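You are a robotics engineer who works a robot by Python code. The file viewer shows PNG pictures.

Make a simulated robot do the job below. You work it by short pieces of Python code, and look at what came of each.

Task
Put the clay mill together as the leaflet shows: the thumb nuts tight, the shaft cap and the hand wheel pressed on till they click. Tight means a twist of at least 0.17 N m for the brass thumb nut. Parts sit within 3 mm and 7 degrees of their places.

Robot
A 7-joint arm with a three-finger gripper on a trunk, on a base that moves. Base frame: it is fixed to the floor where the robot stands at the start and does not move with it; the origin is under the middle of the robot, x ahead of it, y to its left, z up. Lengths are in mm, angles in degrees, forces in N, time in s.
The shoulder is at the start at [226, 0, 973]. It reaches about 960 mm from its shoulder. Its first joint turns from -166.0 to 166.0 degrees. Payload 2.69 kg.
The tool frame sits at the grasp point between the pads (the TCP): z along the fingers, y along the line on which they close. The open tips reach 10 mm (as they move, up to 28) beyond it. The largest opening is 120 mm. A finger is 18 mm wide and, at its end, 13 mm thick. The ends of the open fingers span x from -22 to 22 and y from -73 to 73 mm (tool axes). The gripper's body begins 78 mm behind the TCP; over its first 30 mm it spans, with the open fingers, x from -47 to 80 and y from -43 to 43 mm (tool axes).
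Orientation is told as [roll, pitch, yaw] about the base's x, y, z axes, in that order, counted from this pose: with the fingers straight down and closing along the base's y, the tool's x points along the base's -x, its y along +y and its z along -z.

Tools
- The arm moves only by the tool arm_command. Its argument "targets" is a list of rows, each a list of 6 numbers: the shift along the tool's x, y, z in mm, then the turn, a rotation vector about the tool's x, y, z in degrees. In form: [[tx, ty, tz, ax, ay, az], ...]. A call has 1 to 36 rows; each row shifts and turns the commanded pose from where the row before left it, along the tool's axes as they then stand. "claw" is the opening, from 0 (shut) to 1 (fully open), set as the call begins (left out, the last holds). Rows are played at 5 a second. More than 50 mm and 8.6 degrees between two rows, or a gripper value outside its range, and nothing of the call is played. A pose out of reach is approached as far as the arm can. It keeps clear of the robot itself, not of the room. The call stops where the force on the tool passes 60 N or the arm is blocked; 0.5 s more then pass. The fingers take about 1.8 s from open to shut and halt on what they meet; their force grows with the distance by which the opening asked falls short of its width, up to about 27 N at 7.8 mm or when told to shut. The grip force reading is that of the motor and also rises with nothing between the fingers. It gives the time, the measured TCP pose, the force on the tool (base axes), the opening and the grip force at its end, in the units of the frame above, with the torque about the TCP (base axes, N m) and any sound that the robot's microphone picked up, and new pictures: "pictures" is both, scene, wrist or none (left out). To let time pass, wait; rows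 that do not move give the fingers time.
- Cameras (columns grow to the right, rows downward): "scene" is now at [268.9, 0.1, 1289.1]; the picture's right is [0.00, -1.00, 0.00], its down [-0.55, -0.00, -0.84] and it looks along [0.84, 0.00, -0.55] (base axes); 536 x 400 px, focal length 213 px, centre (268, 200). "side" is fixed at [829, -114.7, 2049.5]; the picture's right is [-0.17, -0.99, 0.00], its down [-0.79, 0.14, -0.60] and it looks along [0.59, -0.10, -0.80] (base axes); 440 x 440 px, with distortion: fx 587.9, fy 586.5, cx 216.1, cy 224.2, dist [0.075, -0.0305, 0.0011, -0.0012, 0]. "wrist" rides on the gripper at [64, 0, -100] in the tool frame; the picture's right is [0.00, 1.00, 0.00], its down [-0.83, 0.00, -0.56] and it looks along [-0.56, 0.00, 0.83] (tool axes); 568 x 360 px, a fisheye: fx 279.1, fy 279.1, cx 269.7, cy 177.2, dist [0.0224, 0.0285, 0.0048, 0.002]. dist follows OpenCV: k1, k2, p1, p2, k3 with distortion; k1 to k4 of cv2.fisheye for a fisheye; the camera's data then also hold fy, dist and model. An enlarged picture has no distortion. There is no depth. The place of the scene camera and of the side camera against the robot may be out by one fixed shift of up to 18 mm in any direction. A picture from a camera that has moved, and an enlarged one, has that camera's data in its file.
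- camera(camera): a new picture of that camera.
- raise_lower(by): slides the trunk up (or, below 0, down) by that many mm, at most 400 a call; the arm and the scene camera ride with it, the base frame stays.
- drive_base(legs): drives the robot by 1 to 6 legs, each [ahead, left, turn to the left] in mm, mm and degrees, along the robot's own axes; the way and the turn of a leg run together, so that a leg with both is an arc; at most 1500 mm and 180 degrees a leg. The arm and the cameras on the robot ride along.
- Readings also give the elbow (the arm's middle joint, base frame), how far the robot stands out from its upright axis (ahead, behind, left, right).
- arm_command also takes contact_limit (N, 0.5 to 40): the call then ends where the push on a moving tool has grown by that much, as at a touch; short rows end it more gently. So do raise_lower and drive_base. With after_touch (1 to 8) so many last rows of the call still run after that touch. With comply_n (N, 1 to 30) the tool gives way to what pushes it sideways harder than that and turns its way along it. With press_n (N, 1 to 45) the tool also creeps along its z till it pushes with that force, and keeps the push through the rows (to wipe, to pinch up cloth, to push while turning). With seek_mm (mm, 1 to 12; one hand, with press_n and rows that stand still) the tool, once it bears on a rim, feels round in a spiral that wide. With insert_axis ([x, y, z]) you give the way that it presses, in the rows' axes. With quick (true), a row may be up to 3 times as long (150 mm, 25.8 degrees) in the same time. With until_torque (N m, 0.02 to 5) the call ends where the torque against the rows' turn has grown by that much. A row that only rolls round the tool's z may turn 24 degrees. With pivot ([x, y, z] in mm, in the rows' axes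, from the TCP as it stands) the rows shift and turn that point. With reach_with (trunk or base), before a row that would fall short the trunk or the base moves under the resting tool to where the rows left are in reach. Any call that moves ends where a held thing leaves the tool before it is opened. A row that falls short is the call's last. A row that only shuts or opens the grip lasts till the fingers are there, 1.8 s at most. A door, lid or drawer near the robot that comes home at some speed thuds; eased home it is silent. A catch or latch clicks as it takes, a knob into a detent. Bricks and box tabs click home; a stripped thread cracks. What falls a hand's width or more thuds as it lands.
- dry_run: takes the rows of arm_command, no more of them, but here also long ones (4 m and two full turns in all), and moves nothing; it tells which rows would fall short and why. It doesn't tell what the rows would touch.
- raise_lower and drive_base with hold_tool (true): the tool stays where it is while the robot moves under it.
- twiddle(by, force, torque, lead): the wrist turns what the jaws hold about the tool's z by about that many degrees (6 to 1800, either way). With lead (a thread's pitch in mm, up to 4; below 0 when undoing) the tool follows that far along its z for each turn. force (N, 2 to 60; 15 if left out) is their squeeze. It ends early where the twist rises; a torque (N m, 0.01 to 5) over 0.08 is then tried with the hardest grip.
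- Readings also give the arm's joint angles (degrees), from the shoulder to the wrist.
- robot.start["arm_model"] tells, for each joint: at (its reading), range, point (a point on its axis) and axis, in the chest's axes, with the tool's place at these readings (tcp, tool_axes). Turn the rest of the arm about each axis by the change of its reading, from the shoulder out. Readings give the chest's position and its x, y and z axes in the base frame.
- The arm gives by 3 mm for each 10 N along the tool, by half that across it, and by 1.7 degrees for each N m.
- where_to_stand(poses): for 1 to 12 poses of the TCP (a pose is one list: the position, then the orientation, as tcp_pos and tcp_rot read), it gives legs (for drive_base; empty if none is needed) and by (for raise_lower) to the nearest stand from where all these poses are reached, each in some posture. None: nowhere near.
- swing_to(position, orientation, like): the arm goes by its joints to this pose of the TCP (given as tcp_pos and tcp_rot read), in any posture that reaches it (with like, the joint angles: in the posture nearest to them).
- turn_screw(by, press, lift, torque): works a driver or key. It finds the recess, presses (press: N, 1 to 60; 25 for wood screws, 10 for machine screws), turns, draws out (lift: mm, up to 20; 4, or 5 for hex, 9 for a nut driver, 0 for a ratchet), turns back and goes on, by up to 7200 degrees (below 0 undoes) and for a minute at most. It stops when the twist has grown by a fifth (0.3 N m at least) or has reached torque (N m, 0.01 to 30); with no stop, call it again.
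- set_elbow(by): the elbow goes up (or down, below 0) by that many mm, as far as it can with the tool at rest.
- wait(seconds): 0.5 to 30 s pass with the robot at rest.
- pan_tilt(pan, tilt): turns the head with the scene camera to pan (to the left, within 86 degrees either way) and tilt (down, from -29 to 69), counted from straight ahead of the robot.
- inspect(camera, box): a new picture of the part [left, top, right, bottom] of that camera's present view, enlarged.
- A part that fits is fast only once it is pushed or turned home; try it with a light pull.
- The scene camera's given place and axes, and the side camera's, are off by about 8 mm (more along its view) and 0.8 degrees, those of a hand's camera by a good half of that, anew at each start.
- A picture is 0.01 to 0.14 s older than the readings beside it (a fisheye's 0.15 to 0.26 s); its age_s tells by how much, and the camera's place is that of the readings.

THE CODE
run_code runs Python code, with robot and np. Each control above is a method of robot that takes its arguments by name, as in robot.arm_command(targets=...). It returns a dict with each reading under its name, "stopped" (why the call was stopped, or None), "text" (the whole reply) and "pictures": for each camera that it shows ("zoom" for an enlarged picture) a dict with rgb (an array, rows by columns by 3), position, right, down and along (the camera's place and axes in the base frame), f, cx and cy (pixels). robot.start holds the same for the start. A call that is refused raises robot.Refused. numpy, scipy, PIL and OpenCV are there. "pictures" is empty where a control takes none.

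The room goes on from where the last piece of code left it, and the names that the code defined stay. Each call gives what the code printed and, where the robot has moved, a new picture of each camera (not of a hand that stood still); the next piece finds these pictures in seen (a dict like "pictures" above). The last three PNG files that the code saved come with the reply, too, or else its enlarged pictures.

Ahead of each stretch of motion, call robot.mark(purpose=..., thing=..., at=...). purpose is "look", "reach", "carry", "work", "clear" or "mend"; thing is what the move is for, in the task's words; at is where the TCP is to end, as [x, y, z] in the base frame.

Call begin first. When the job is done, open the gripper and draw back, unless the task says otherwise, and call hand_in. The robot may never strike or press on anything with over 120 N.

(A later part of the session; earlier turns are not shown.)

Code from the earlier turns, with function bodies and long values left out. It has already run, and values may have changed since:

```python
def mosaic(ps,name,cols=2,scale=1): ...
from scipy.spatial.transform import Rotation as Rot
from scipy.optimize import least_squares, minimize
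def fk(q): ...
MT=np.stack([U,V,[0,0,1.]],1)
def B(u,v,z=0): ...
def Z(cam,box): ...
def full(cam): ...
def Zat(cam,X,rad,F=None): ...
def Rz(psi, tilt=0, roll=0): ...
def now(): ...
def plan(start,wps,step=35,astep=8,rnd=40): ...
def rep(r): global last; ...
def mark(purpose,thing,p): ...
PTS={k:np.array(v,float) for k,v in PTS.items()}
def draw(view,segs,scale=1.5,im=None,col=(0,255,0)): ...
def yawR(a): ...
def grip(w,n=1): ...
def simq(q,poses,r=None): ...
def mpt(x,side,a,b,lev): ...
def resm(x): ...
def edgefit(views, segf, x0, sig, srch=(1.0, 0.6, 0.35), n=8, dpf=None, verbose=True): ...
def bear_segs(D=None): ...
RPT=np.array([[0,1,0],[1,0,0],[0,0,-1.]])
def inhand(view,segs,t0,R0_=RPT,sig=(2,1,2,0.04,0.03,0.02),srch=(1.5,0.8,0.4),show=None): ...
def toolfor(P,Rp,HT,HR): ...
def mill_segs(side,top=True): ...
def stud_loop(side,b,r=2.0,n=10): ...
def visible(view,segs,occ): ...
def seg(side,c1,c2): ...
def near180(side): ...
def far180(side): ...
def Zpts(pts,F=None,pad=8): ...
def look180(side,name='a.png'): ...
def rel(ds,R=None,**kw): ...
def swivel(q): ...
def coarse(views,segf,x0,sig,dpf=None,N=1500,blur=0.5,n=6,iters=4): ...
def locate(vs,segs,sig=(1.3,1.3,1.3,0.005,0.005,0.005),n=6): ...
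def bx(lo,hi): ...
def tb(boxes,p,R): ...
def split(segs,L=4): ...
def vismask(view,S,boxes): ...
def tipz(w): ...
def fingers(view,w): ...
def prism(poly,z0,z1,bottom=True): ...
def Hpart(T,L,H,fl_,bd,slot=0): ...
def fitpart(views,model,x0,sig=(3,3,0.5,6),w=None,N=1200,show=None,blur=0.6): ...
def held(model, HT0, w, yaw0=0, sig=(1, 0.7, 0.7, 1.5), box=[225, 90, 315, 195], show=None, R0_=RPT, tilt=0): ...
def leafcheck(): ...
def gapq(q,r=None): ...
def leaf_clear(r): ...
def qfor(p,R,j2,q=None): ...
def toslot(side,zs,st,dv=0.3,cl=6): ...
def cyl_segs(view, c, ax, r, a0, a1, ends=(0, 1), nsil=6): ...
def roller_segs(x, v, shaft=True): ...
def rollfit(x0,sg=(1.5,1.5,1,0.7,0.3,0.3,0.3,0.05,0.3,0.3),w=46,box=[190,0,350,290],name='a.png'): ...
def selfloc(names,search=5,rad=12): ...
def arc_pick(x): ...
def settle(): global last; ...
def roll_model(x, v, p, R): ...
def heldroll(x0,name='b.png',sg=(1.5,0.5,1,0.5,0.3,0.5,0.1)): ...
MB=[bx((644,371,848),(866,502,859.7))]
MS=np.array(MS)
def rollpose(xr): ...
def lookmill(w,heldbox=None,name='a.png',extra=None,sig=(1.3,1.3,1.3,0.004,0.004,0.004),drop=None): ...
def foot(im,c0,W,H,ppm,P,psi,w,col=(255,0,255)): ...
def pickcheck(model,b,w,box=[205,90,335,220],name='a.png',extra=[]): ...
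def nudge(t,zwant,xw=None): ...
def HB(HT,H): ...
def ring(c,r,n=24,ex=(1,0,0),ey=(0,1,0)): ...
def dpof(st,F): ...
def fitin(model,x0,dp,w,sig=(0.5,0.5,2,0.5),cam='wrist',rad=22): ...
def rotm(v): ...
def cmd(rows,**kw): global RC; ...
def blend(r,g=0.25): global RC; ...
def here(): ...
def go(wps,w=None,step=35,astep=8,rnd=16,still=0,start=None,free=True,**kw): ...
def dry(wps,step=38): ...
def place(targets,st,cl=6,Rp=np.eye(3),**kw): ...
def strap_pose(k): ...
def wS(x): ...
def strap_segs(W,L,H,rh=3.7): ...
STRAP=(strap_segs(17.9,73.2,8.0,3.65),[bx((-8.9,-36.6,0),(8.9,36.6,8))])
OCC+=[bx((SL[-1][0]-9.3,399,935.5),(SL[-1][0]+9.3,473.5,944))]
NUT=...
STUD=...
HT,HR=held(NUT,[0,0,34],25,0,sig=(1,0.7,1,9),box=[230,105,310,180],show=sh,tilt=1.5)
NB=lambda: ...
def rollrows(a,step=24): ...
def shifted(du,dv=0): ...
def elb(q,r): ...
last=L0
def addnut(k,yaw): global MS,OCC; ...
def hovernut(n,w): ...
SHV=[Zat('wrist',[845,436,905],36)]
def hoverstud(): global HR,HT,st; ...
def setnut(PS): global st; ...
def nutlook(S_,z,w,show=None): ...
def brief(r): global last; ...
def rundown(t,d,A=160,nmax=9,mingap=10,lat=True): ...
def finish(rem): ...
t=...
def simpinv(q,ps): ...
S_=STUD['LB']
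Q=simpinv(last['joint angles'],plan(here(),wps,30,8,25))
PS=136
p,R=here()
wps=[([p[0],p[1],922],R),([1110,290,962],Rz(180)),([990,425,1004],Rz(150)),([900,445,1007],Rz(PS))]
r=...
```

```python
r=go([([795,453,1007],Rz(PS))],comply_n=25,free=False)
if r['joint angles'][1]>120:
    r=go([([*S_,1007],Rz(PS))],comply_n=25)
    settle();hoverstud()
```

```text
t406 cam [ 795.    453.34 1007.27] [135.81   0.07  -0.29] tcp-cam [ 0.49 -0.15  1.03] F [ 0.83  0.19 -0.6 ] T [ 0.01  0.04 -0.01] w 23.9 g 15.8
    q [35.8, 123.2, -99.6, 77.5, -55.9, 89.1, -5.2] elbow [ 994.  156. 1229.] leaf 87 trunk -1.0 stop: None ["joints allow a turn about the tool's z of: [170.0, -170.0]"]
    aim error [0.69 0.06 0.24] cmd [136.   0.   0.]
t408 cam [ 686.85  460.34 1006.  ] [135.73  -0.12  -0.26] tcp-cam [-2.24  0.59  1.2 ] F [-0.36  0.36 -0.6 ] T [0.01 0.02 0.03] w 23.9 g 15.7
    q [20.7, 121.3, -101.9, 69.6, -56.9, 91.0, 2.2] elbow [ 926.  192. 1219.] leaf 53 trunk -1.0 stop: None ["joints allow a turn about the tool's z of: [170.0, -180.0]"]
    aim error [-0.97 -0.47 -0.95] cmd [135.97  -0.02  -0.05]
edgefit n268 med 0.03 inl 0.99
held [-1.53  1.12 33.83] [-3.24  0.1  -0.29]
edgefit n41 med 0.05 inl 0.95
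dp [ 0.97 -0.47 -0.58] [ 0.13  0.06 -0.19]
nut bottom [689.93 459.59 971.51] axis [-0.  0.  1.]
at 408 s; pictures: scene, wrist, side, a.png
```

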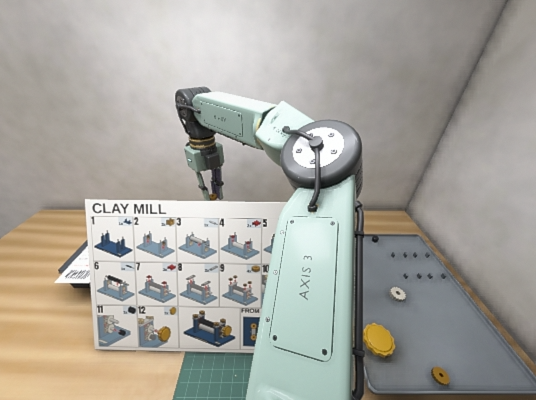

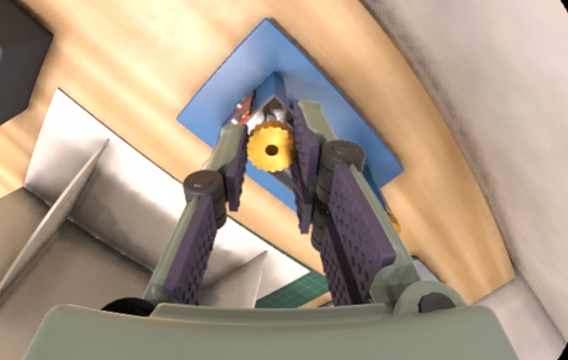

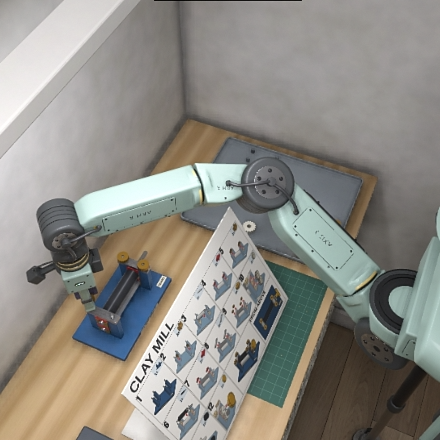

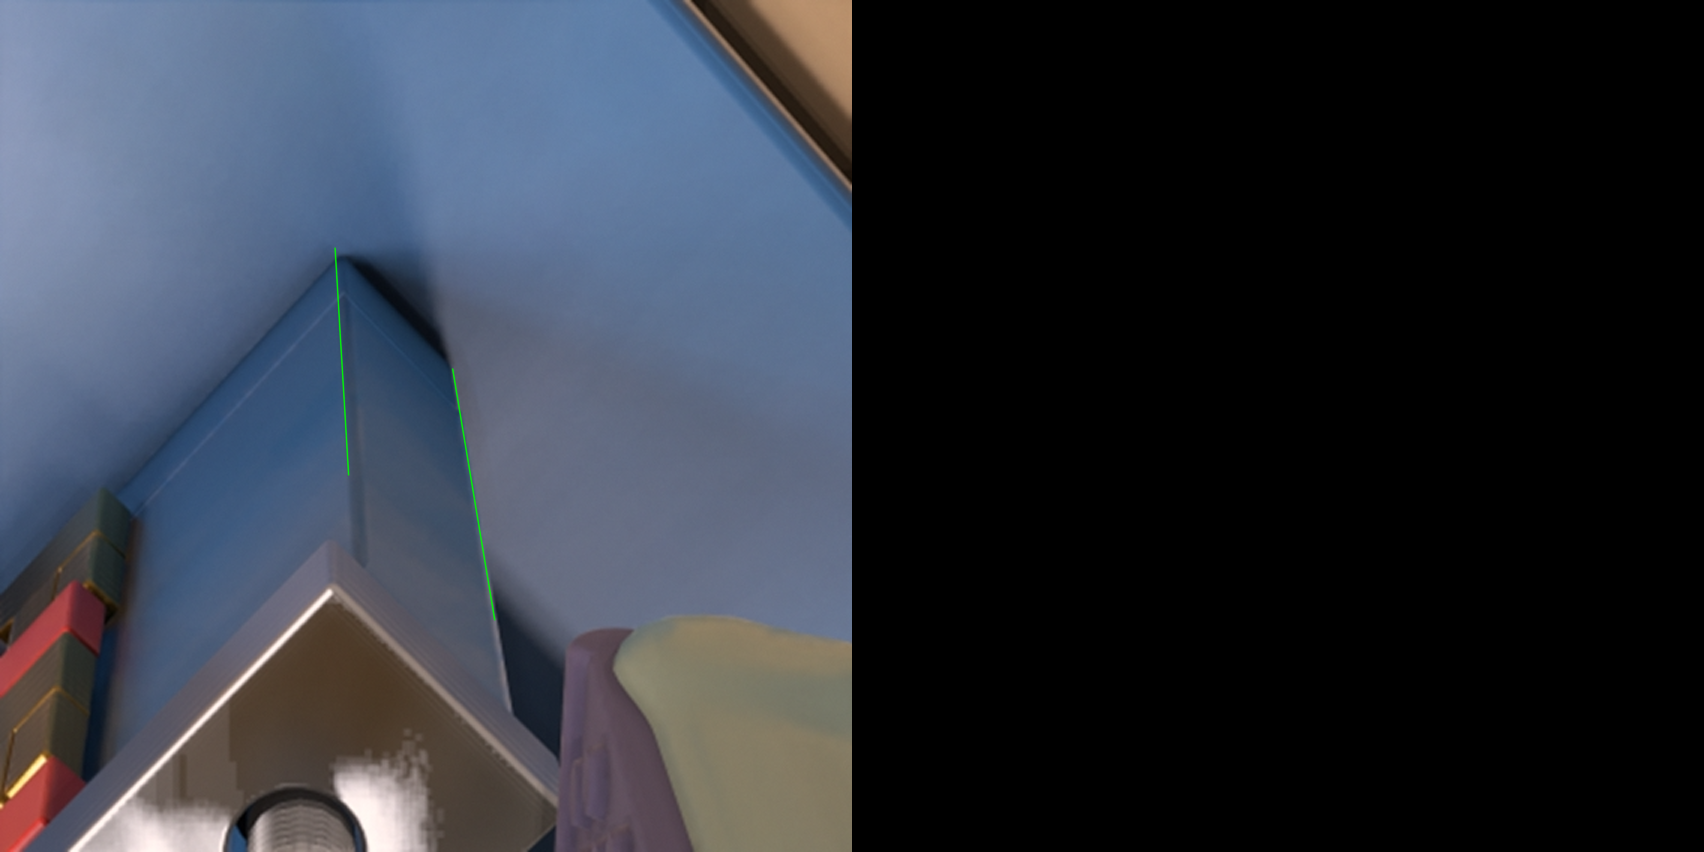

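```python
s=Zat('side',[*S_,965],26);v=Z('wrist',[235,85,305,165]);v2=Zat('wrist',[*STUD['LF'],950],22);v3=Zat('wrist',[*STUD['RB'],950],22)
SS=lambda v,k:cyl_segs(v,np.r_[STUD[k],944],(0,0,1),3,0,12,ends=())+list(ring(np.r_[STUD[k],957],2))
p,R=v.tool();nb=p+R@HT;print(nb, s.pose()[0])
NS=nb+NUT[0]@yawR(-3.24+44).T
mosaic([draw(s,SS(s,'LB')+list(ring(nb+[0,0,13.1],12.6))+list(ring(nb+[0,0,3.5],12.6)),1.9),draw(v,SS(v,'LB'),1.5),draw(v2,SS(v2,'LF')+list(MS),1.5),draw(v3,MS,1.5)],'a.png',2)
```

```text
[689.26 459.9  972.24] [ 258.86  -21.94 2034.05]
at 408 s; pictures: a.png
```

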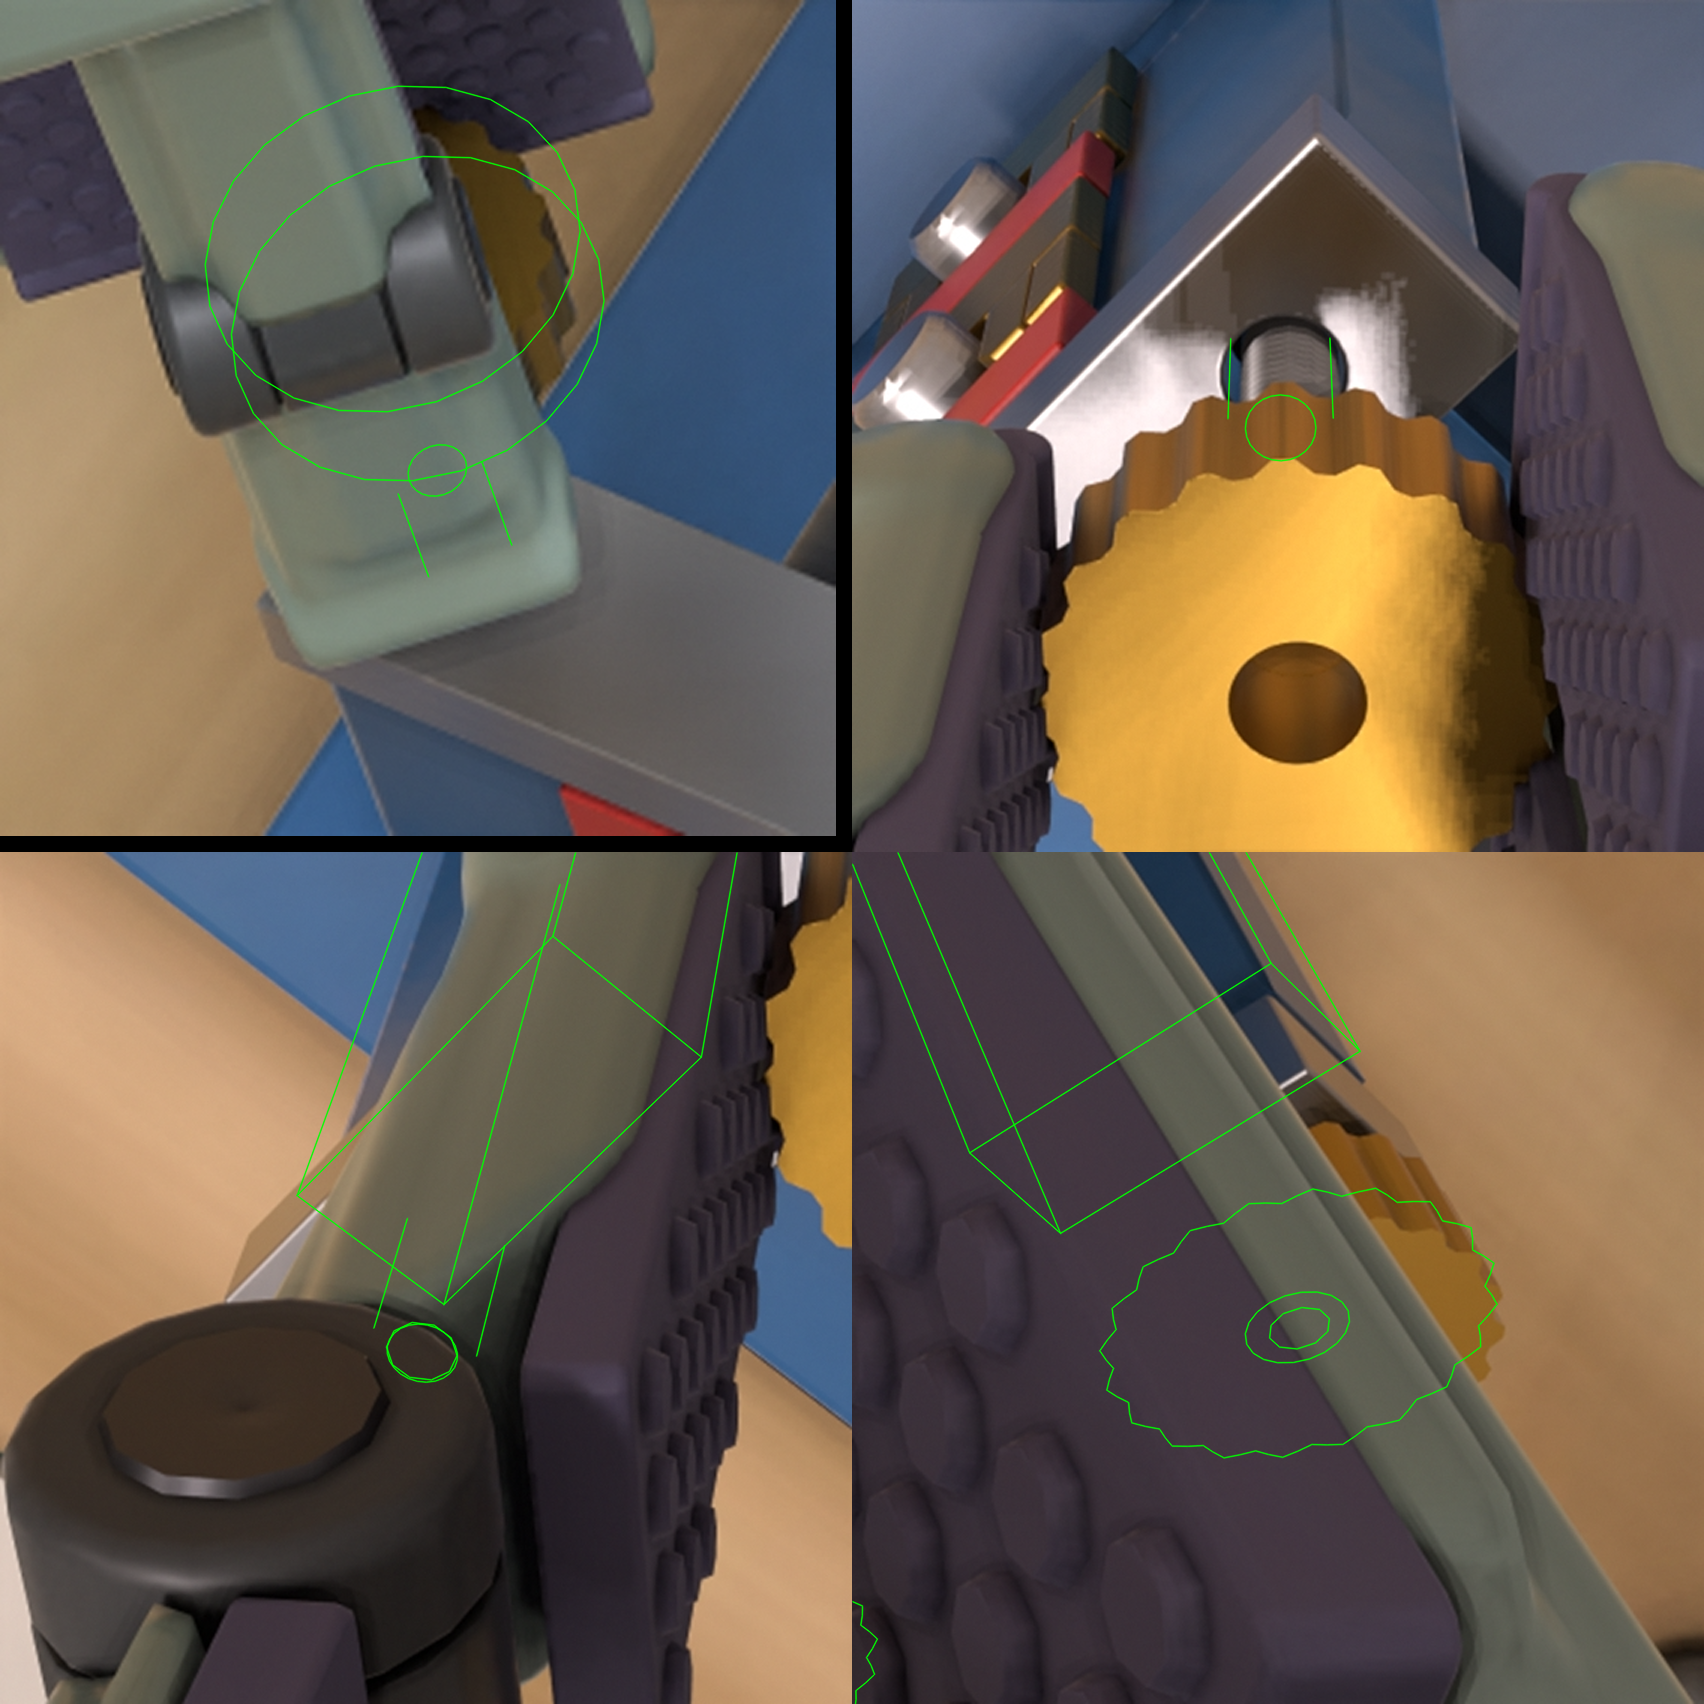

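```python
# base plate top edges, calibrated in the side camera against the frames and nuts
Fs=full('side');sv=[Zat('side',c,42,Fs) for c in ([819,436,930],[690,430,915],[660,490,860],[660,385,860],[850,490,860])]
occ=MB+OCC;sg=[]
p,R=now();hand=tb([bx((-30,-45,-80),(30,45,36)),bx((-50,-50,-260),(90,50,-70))],p,R)
for u in sv[:2]: sg.append(MS[vismask(u,MS,occ+hand)])
dps=locate(sv[:2],sg,sig=(1,1,0.3,0.0003,0.0003,0.0003),n=3)
for u in sv: u.dp=dps.copy()
def plate(x,z=859.7):
    c=np.array([x[0],x[1],z]);Rp=yawR(x[4]);P=[c+Rp@np.array([a*x[2],b*x[3],0]) for a,b in((-1,-1),(1,-1),(1,1),(-1,1))];S=[]
    for i in range(4):
        a,b=P[i],P[(i+1)%4];T=np.linspace(0.03,0.97,13);S+=[(a+(b-a)*T[k],a+(b-a)*T[k+1]) for k in range(12)]
    return np.array(S)
x0=np.array([755,436.5,111,65.5,0.]);m={id(u):vismask(u,plate(x0),occ+hand) for u in sv[2:]}
xp=edgefit(sv[2:],lambda x,u:plate(x)[m[id(u)]],x0,(2,2,2,2,0.2),(2,1,0.6),n=3);print(xp)
mosaic([draw(u,list(plate(xp))+list(MS),1.3) for u in sv],'a.png',3)
```

```text
edgefit n728 med 0.05 inl 0.95
dp [4.64 1.74 4.84] [-0.13  0.27  0.04]
edgefit n47 med 0.04 inl 0.94
[754.58 435.28 111.45  64.73   0.06]
at 408 s; pictures: a.png
```

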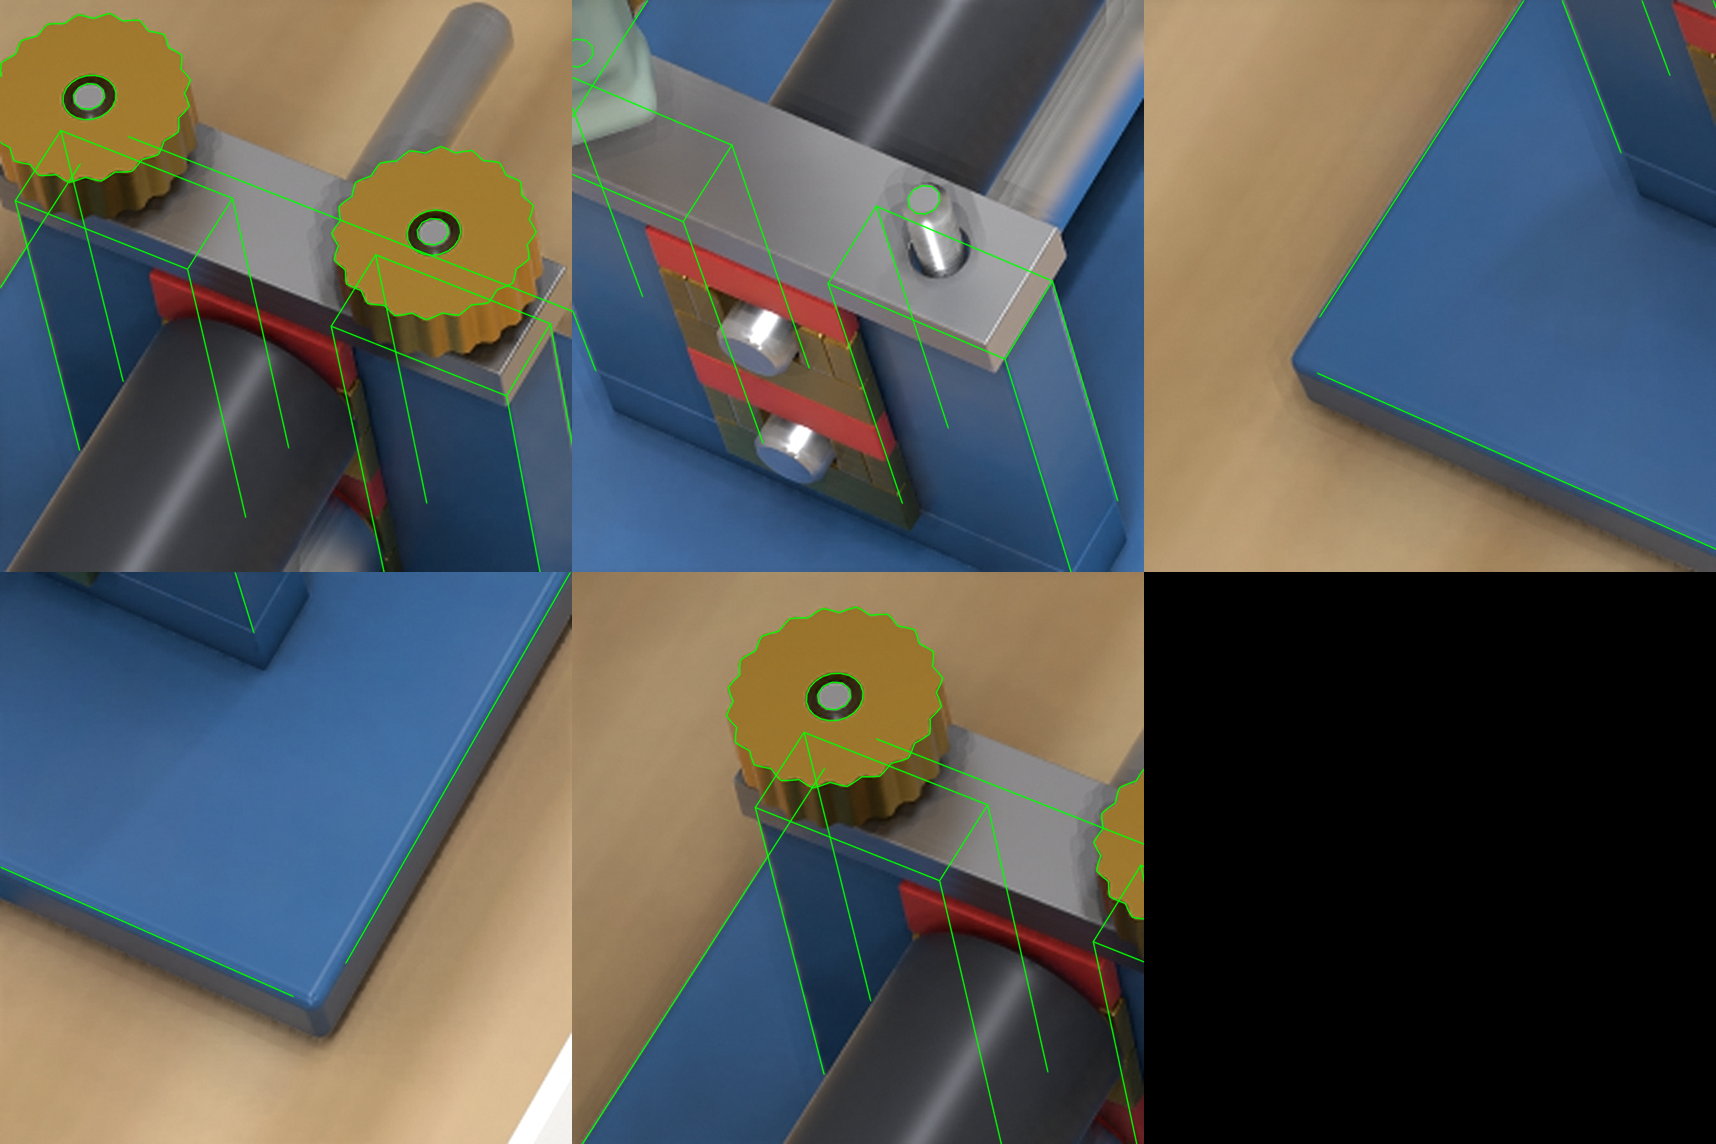

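```python
s2=Zat('side',[687,430,944],32,Fs);s2.dp=dps.copy()
SM=(STRAP[0],STRAP[1]);x0=np.array([687.1,436.1,935.85,0.])
W=lambda x:x[:3]+STRAP[0]@yawR(x[3]).T
m=vismask(s2,W(x0),tb(STRAP[1],x0[:3],np.eye(3))+hand+[bx((684,408,944),(690,414,957))])&(W(x0).mean(1)[:,2]>943)
xs=edgefit([s2],lambda x,u:W(x)[m],x0,(1,1,0.05,1),(1,0.6,0.4),n=3);print('strap',xs)
v=Z('wrist',[235,85,305,165]);v3=Zat('wrist',[*STUD['RB'],950],22)
p,R=v.tool();oc=tb(NB(),p,R)+fingers(v,24)
Sa=W(xs)[(W(xs).mean(1)[:,2]>943)];Sa=Sa[vismask(v,Sa,oc+tb(STRAP[1],xs[:3],yawR(xs[3])))]
Sb=np.array(cyl_segs(v,np.r_[STUD['LB'],946.5],(0,0,1),2.95,0,5,ends=(),nsil=5))
Nn=np.r_[STUD['RB'],943.85]+NUT[0][:80];q=v3.proj(Nn.mean(1))*1.5;Nn=Nn[(q[:,0]>500)&((q[:,0]-500)*1.5>(q[:,1]-330))]
locate([v,v3],[np.r_[Sa,Sb,Sb],Nn],sig=(1.3,1.3,1.3,0.004,0.004,0.004),n=3);st=v.tool();print('nut bottom',st[0]+st[1]@HT)
mosaic([draw(s2,W(xs)[m],1.3),draw(v,np.r_[Sa,Sb],1),draw(v3,Nn,1)],'a.png',3)
```

```text
edgefit n38 med 0.05 inl 0.89
strap [686.91 435.79 935.85  -0.33]
edgefit n146 med 0.05 inl 0.90
dp [-0.31 -1.1  -1.04] [-0.11  0.25  0.62]
nut bottom [688.85 459.05 971.08]
at 408 s; pictures: a.png
```

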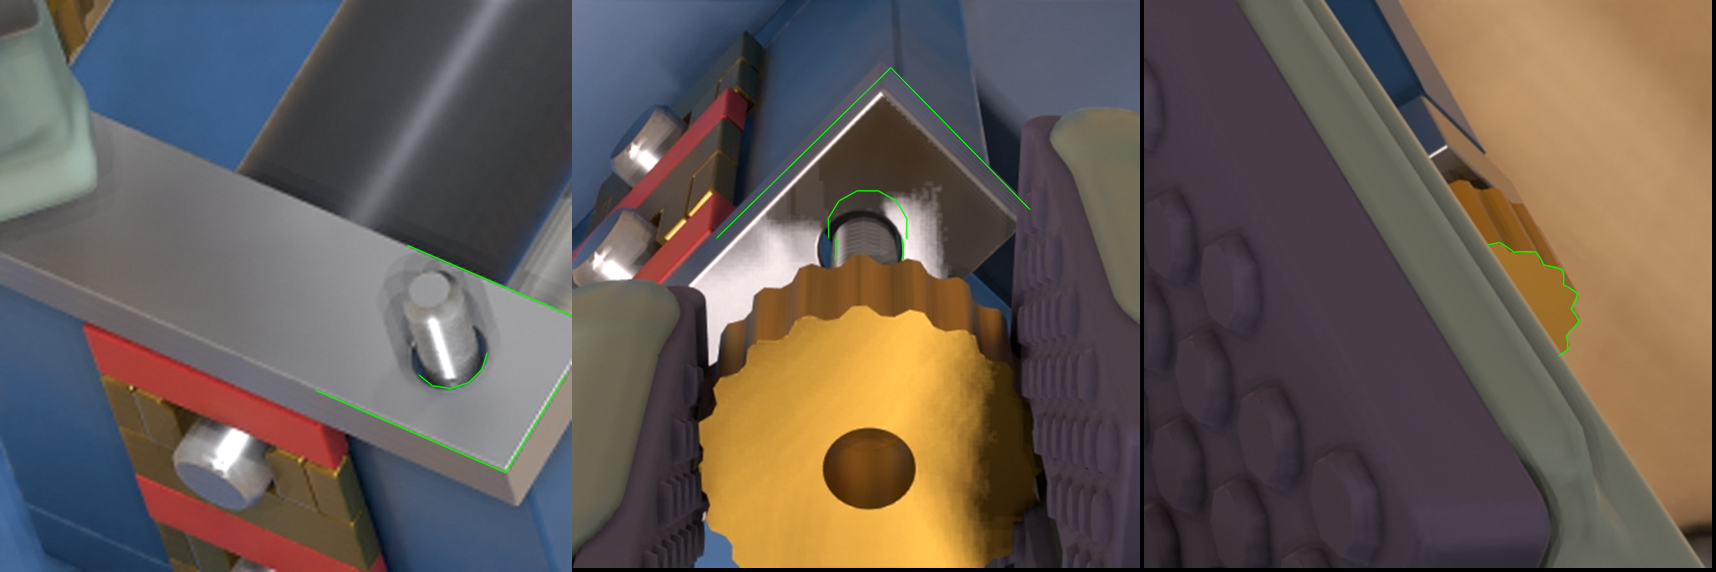

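```python
for u in (v,v3): u.dp=np.zeros(6)
Sw=W(xs);tops=Sw[(Sw[:,:,2]>943).all(1)].reshape(-1,3);corner=tops[np.argmin(tops[:,0]-tops[:,1])];hole=xs[:3]+yawR(xs[3])@np.array([0,25,8]);print(corner,hole)
v3.dp=np.array([-0.31,-1.1,-1.04,*np.radians([-0.11,0.25,0.62])]);Pn=Nn.mean(1)[[2,-3]];qn=v3.proj(Pn);v3.dp=np.zeros(6)
def res(x): return np.r_[(v.proj(np.array([corner,hole]),dp=x)-[[310,92],[289,249]]).ravel()/3,(v3.proj(Pn,dp=x)-qn).ravel()/2,x/np.r_[[1.3]*3,[0.004]*3]]
s_=least_squares(res,np.zeros(6));print(s_.x[:3],np.degrees(s_.x[3:]),s_.fun.round(1))
d_={id(v):np.r_[Sa,Sb,Sb],id(v3):Nn}
x6=edgefit([v,v3],lambda x,u:d_[id(u)],s_.x,np.r_[[1.]*3,[0.003]*3],(0.5,0.3),n=3,dpf=lambda x:x)
for u in (v,v3): u.dp=x6.copy()
st=v.tool();print(x6[:3],np.degrees(x6[3:]),'nut bottom',st[0]+st[1]@HT)
v4=Z('wrist',[245,55,305,115]);v4.dp=x6.copy()
mosaic([draw(v,np.r_[Sa,Sb],1),draw(v3,Nn,1),draw(v4,MS,1)],'a.png',3)
```

```text
[678.17 472.44 943.85] [687.06 460.79 943.85]
[-1.37  0.85 -0.44] [ 0.09  0.1  -0.09] [-0.  -0.4  0.1  0.   0.3 -0.3 -0.4  0.5 -1.1  0.7 -0.3  0.4  0.5 -0.4]
edgefit n146 med 0.05 inl 0.93
[-0.79  1.25  0.39] [-0.    0.35 -0.14] nut bottom [687.52 461.03 972.35]
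at 408 s; pictures: a.png
```

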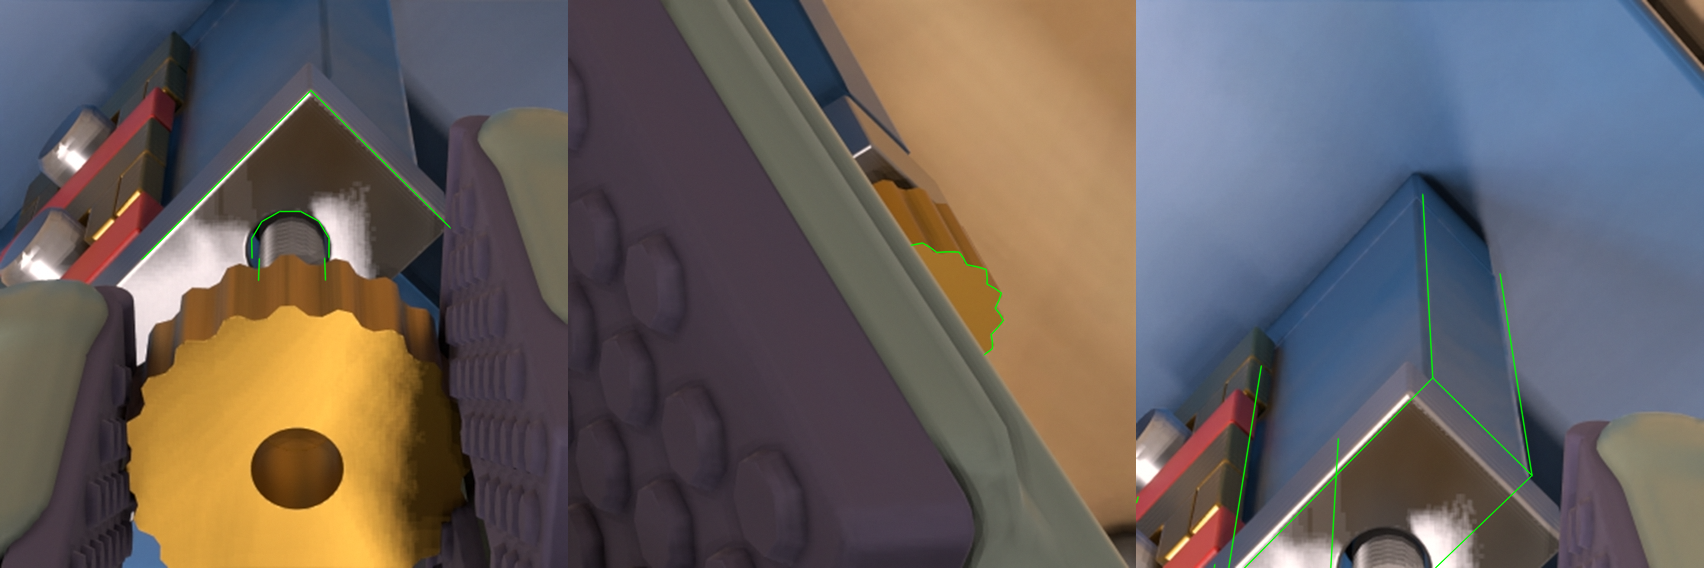

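```python
def setnut(PS,off=(0,0)):
    T=np.array(S_)+off
    r=place([[*T,960],[*T,955],[*T,951],[*T,947]],st,cl=4,Rp=Rz(PS)@RPT,comply_n=2)
    settle();sh=[];t,d=nutlook(S_,949,25,sh);mosaic(sh,'a.png',2,1.5);print(last['mean force']);return t,d
t,d=setnut(PS,(0.25,0.25))
```

```text
t410 cam [685.81 460.19 981.75] [135.84   0.01  -0.08] tcp-cam [-0.6   0.55  0.75] F [-0.03  0.22  0.7 ] T [-0.02  0.05  0.  ] w 23.9 g 16.2
    q [21.4, 119.8, -102.5, 72.1, -57.9, 88.4, 3.1] elbow [ 931.  191. 1210.] leaf 44 trunk -1.0 stop: stopped in row 4: the force on the tool changed by as much as was asked; the commanded pose now lies on the row's line, as far along as the tool got ["joints allow a turn about the tool's z of: [170.0, -180.0]", "stopped in row 4: the force on the tool changed by as much as was asked; the commanded pose now lies on the row's line, as far along as the tool got"]
edgefit n270 med 0.04 inl 0.97
[687.56 460.01 948.01  -6.5 ]
nut in tool [-1.32  1.12 33.75] top above stud 4.10 (15.4) phase 11.5
[-0.3, -0.19, 0.05]
at 410 s; pictures: scene, wrist, side, a.png
```

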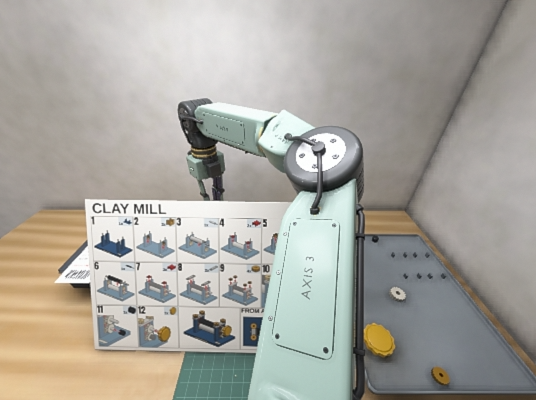

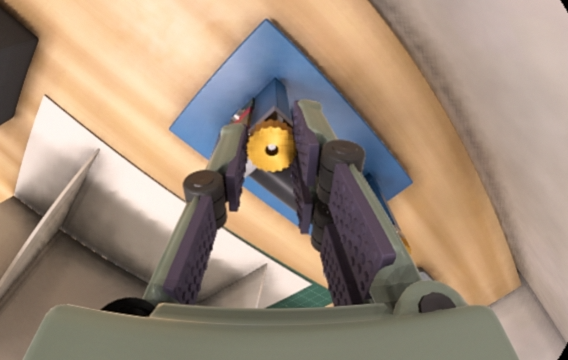

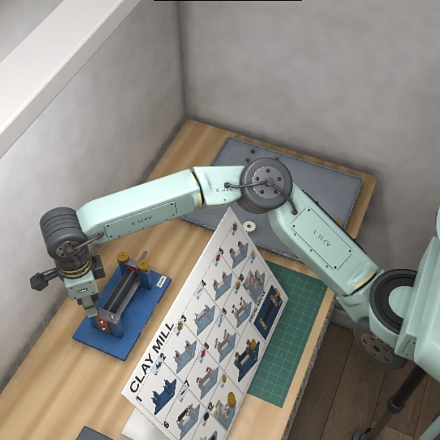

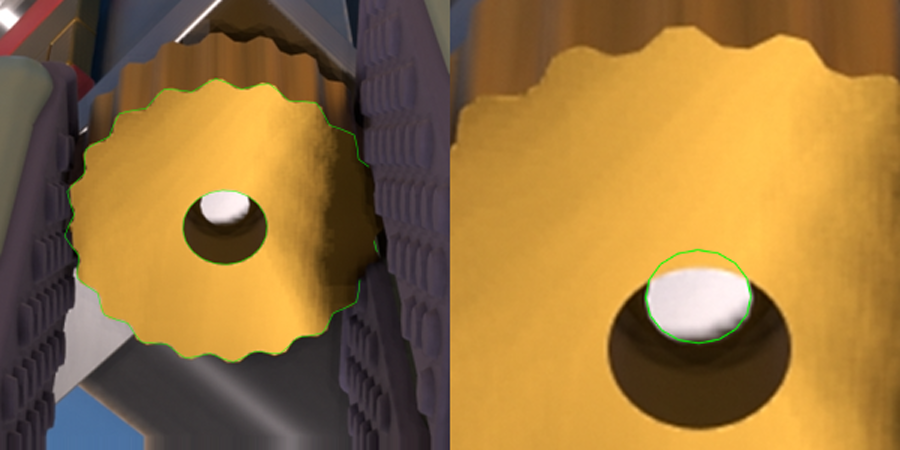

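```python
mark('work','thumb nut',[*S_,978])
r=cmd(rollrows(166,21),press_n=2,comply_n=2);brief(r)
t,d,ok=rundown(t+[0,0,-0.5],d-0.46,166,9,mingap=20);print(ok,(d+0.07)*360)
```

```text
t413 psi 303 j2 125.0 j7 166 leaf 67 F [ 5.1 -1.3  1.4] Tz 0.02 w 23.9 None []
  t415 psi 136 j2 111.5 j7 6 leaf 6 F [ 0.9  0.3 -0.6] Tz -0.02 w 31.5 None []
False 1335.6000000000001
at 415 s; pictures: scene, wrist, side
```

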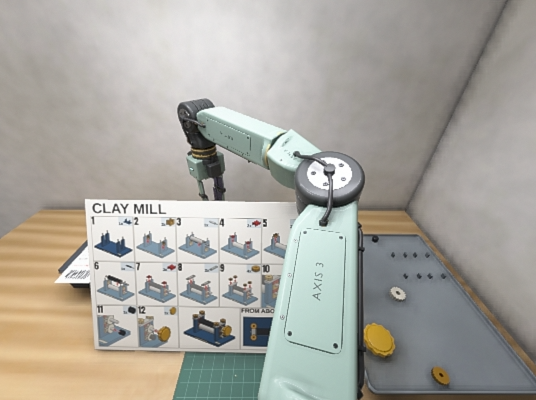

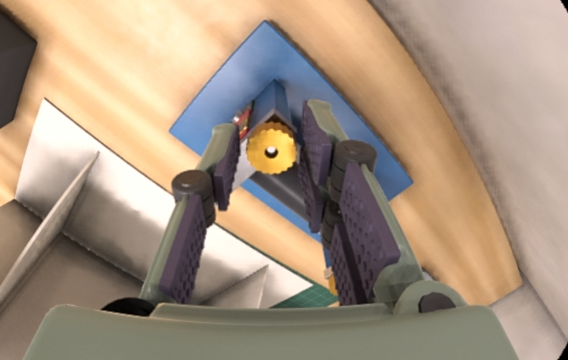

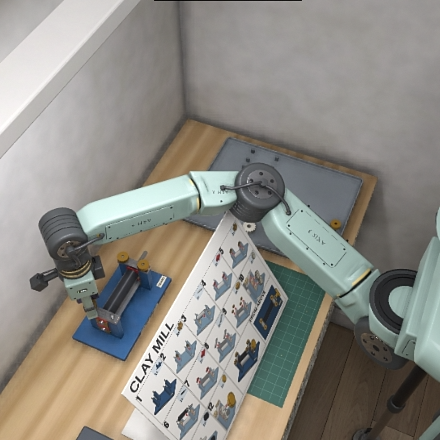

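```python
print(robot.start['arm_model'] if False else [j.get('range') for j in robot.start['arm_model']['joints']] if isinstance(robot.start['arm_model'],dict) and 'joints' in robot.start['arm_model'] else robot.start['arm_model'])
try: leafcheck()
except Exception as e: print(e)
settle();sh=[];t,d=nutlook(S_,944+d,31,sh);mosaic(sh,'b.png',2,1.5)
```

```text
{'at': [54.74, 123.76, -52.19, 97.72, -46.74, 115.16, -114.89], 'range': [[-164.0, 164.0], [-66.0, 124.0], [-147.0, 147.0], [2.0, 147.0], [-164.0, 164.0], [-115.0, 115.0], [-172.0, 172.0]], 'point': [[100.0, 0.0, 100.0], [100.0, 0.0, 0.0], [151.8, -73.3, 60.0], [288.6, -218.5, 218.0], [351.3, -144.4, 289.5], [444.3, 56.0, 394.8], [444.5, 56.4, 324.8]], 'axis': [[0.0, 0.0, -1.0], [-0.8165, -0.5773, 0.0], [0.48, -0.6788, 0.5557], [-0.754, 0.0046, 0.6568], [0.3799, 0.8188, 0.4304], [-0.907, 0.4212, -0.0008], [0.0031, 0.0049, -1.0]], 'slides': [False, False, False, False, False, False, False], 'tcp': [445.0, 57.2, 159.4], 'tool_axes': [[-1.0, 0.0003, -0.0031], [0.0003, 1.0, 0.0049], [0.0031, 0.0049, -1.0]]}
leaflet shift px [-0. -0.]
edgefit n300 med 0.03 inl 0.99
[687.39 460.73 947.53 -10.45]
nut in tool [-1.51  0.58 32.85] top above stud 3.58 (15.7) phase 7.6
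at 416 s; pictures: scene, wrist, side, b.png
```

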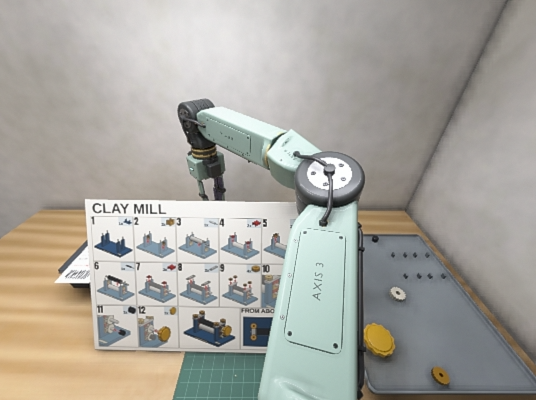

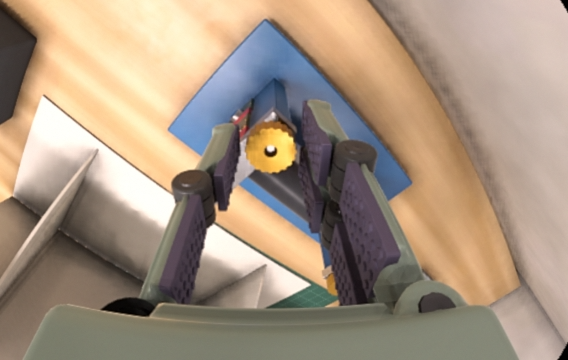

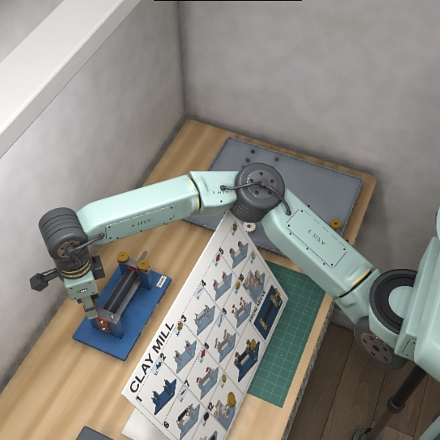

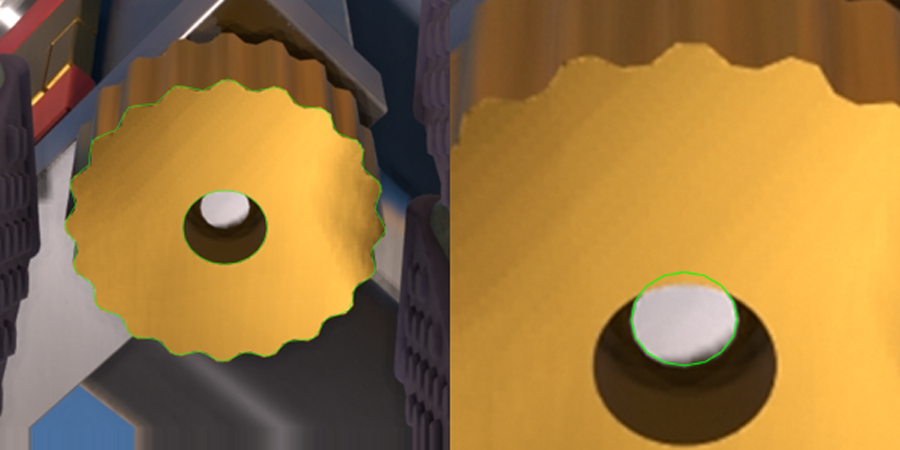

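```python
r=cmd([[-1.2,0,0,0,0,0]],comply_n=4)
r=cmd([[0]*6]+rollrows(164),claw=18/120,comply_n=2);brief(r)
t,d,ok=rundown(t+[0,0,0.45],d-0.455,135,10,mingap=11,lat=False);print(ok,(d+0.07)*360)
```

```text
t419 psi 300 j2 123.8 j7 165 leaf 62 F [ 2.6 -0.6  0.1] Tz 0.03 w 23.2 None []
  t421 psi 165 j2 112.8 j7 35 leaf 11 F [-0.1  0.1 -0.5] Tz 0.04 w 31.7 None []
edgefit n300 med 0.03 inl 0.98
[687.63 461.3  947.57   5.15]
nut in tool [-0.62  0.42 32.98] top above stud 2.98 (12.3) phase 5.1
  t424 psi 300 j2 123.3 j7 165 leaf 59 F [ 0.9 -0.8 -0.4] Tz 0.04 w 23.1 None []
  t426 psi 165 j2 112.3 j7 35 leaf 9 F [-0.1  1.   0.3] Tz 0.0 w 31.5 None []
False 963.0000000000005
at 426 s; pictures: scene, wrist, side, a.png
```

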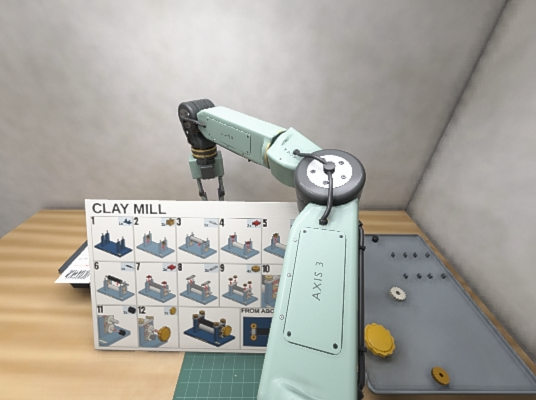

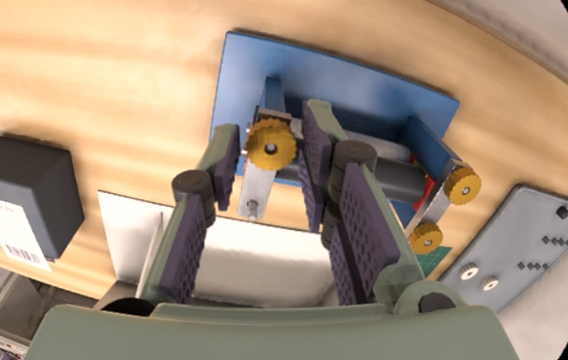

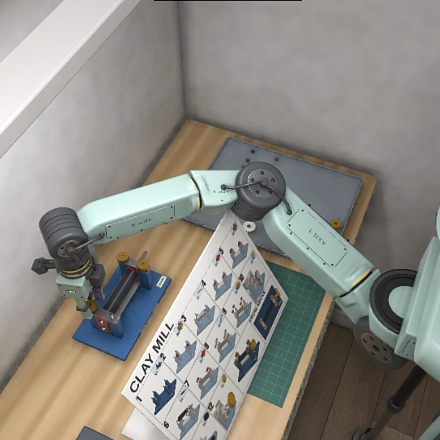

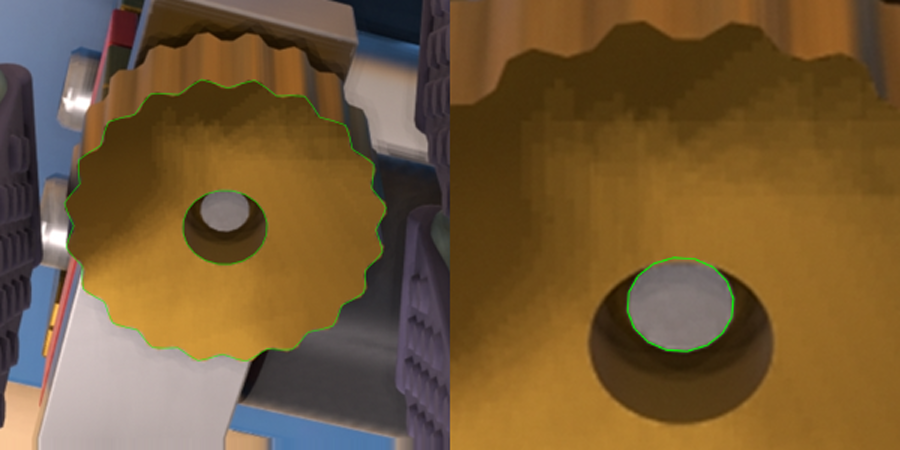

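```python
r=robot.set_elbow(by=20);brief(r)
settle();sh=[];t,d=nutlook(S_,944+d,31,sh)
r=cmd([[0]*6]+rollrows(135),claw=18/120,comply_n=2);brief(r)
t,d,ok=rundown(t+[0,0,0.37],d-0.375,125,10,mingap=8.5);print(ok,(d+0.07)*360)
```

```text
t427 psi 165 j2 116.1 j7 34 leaf 27 F [0.8 0.3 0.1] Tz 0.01 w 31.5 None []
edgefit n299 med 0.03 inl 0.99
[688.96 459.97 947.56  -4.09]
nut in tool [-0.61  0.38 33.42] top above stud 2.62 (13.0) phase 13.9
  t430 psi 300 j2 124.9 j7 164 leaf 67 F [ 2.2 -1.4  0.2] Tz 0.05 w 23.3 None []
  t432 psi 175 j2 114.3 j7 45 leaf 19 F [ 0.2 -0.2  0.1] Tz -0.01 w 31.5 None []
edgefit n299 med 0.03 inl 0.99
[687.6  459.89 946.8    4.68]
nut in tool [-0.52  0.43 33.9 ] top above stud 2.26 (14.5) phase 4.7
  t435 psi 300 j2 124.3 j7 165 leaf 65 F [ 0.5  0.3 -0.6] Tz -0.01 w 23.6 None []
  t438 psi 175 j2 113.7 j7 45 leaf 16 F [ 0.7  0.4 -0.6] Tz 0.03 w 31.6 None []
edgefit n300 med 0.03 inl 0.99
[688.47 460.11 946.8    5.54]
nut in tool [-0.39  0.4  34.07] top above stud 1.92 (14.7) phase 5.5
  t440 psi 300 j2 123.7 j7 165 leaf 62 F [-0.4 -0.1 -0.7] Tz 0.03 w 23.1 None []
  t442 psi 175 j2 113.2 j7 45 leaf 14 F [-0.4 -1.   0.3] Tz 0.0 w 31.5 None []
edgefit n300 med 0.03 inl 0.99
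[687.75 459.78 947.58 -11.61]
nut in tool [-0.97  0.75 33.2 ] top above stud 1.60 (15.0) phase 6.4
  t445 psi 300 j2 123.1 j7 165 leaf 59 F [ 3.  -0.4  0.4] Tz 0.02 w 23.6 None []
  t448 psi 175 j2 112.9 j7 45 leaf 13 F [ 0.5  0.5 -0.4] Tz 0.04 w 31.5 None []
edgefit n300 med 0.03 inl 1.00
[687.68 461.88 946.2    7.  ]
nut in tool [ 0.18  0.71 33.61] top above stud 1.24 (14.7) phase 7.0
  t450 psi 300 j2 122.7 j7 166 leaf 57 F [-0.3  2.9  1.7] Tz 0.01 w 23.2 None []
  t453 psi 175 j2 112.6 j7 45 leaf 11 F [-0.1 -0.3 -0.1] Tz -0.01 w 31.6 None []
edgefit n300 med 0.03 inl 0.99
[688.7  460.15 944.91  10.65]
nut in tool [ 0.01  0.64 33.56] top above stud 0.90 (14.9) phase 10.6
  t456 psi 300 j2 122.4 j7 166 leaf 56 F [ 0.4  2.9 -0.3] Tz -0.04 w 23.0 None []
  t458 psi 175 j2 112.4 j7 46 leaf 11 F [-0.3 -0.4 -0.8] Tz 0.0 w 31.8 None []
edgefit n300 med 0.03 inl 0.99
[687.75 461.06 944.12  -6.62]
nut in tool [-0.03  0.69 34.01] top above stud 0.56 (14.2) phase 11.4
  t460 psi 300 j2 122.0 j7 166 leaf 54 F [ 0.2  0.5 -0.1] Tz 0.04 w 23.6 None []
  t463 psi 175 j2 112.1 j7 45 leaf 8 F [-0.  -0.1 -0.2] Tz 0.0 w 31.5 None []
False 101.80000000000042
at 463 s; pictures: scene, wrist, side, a.png
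```

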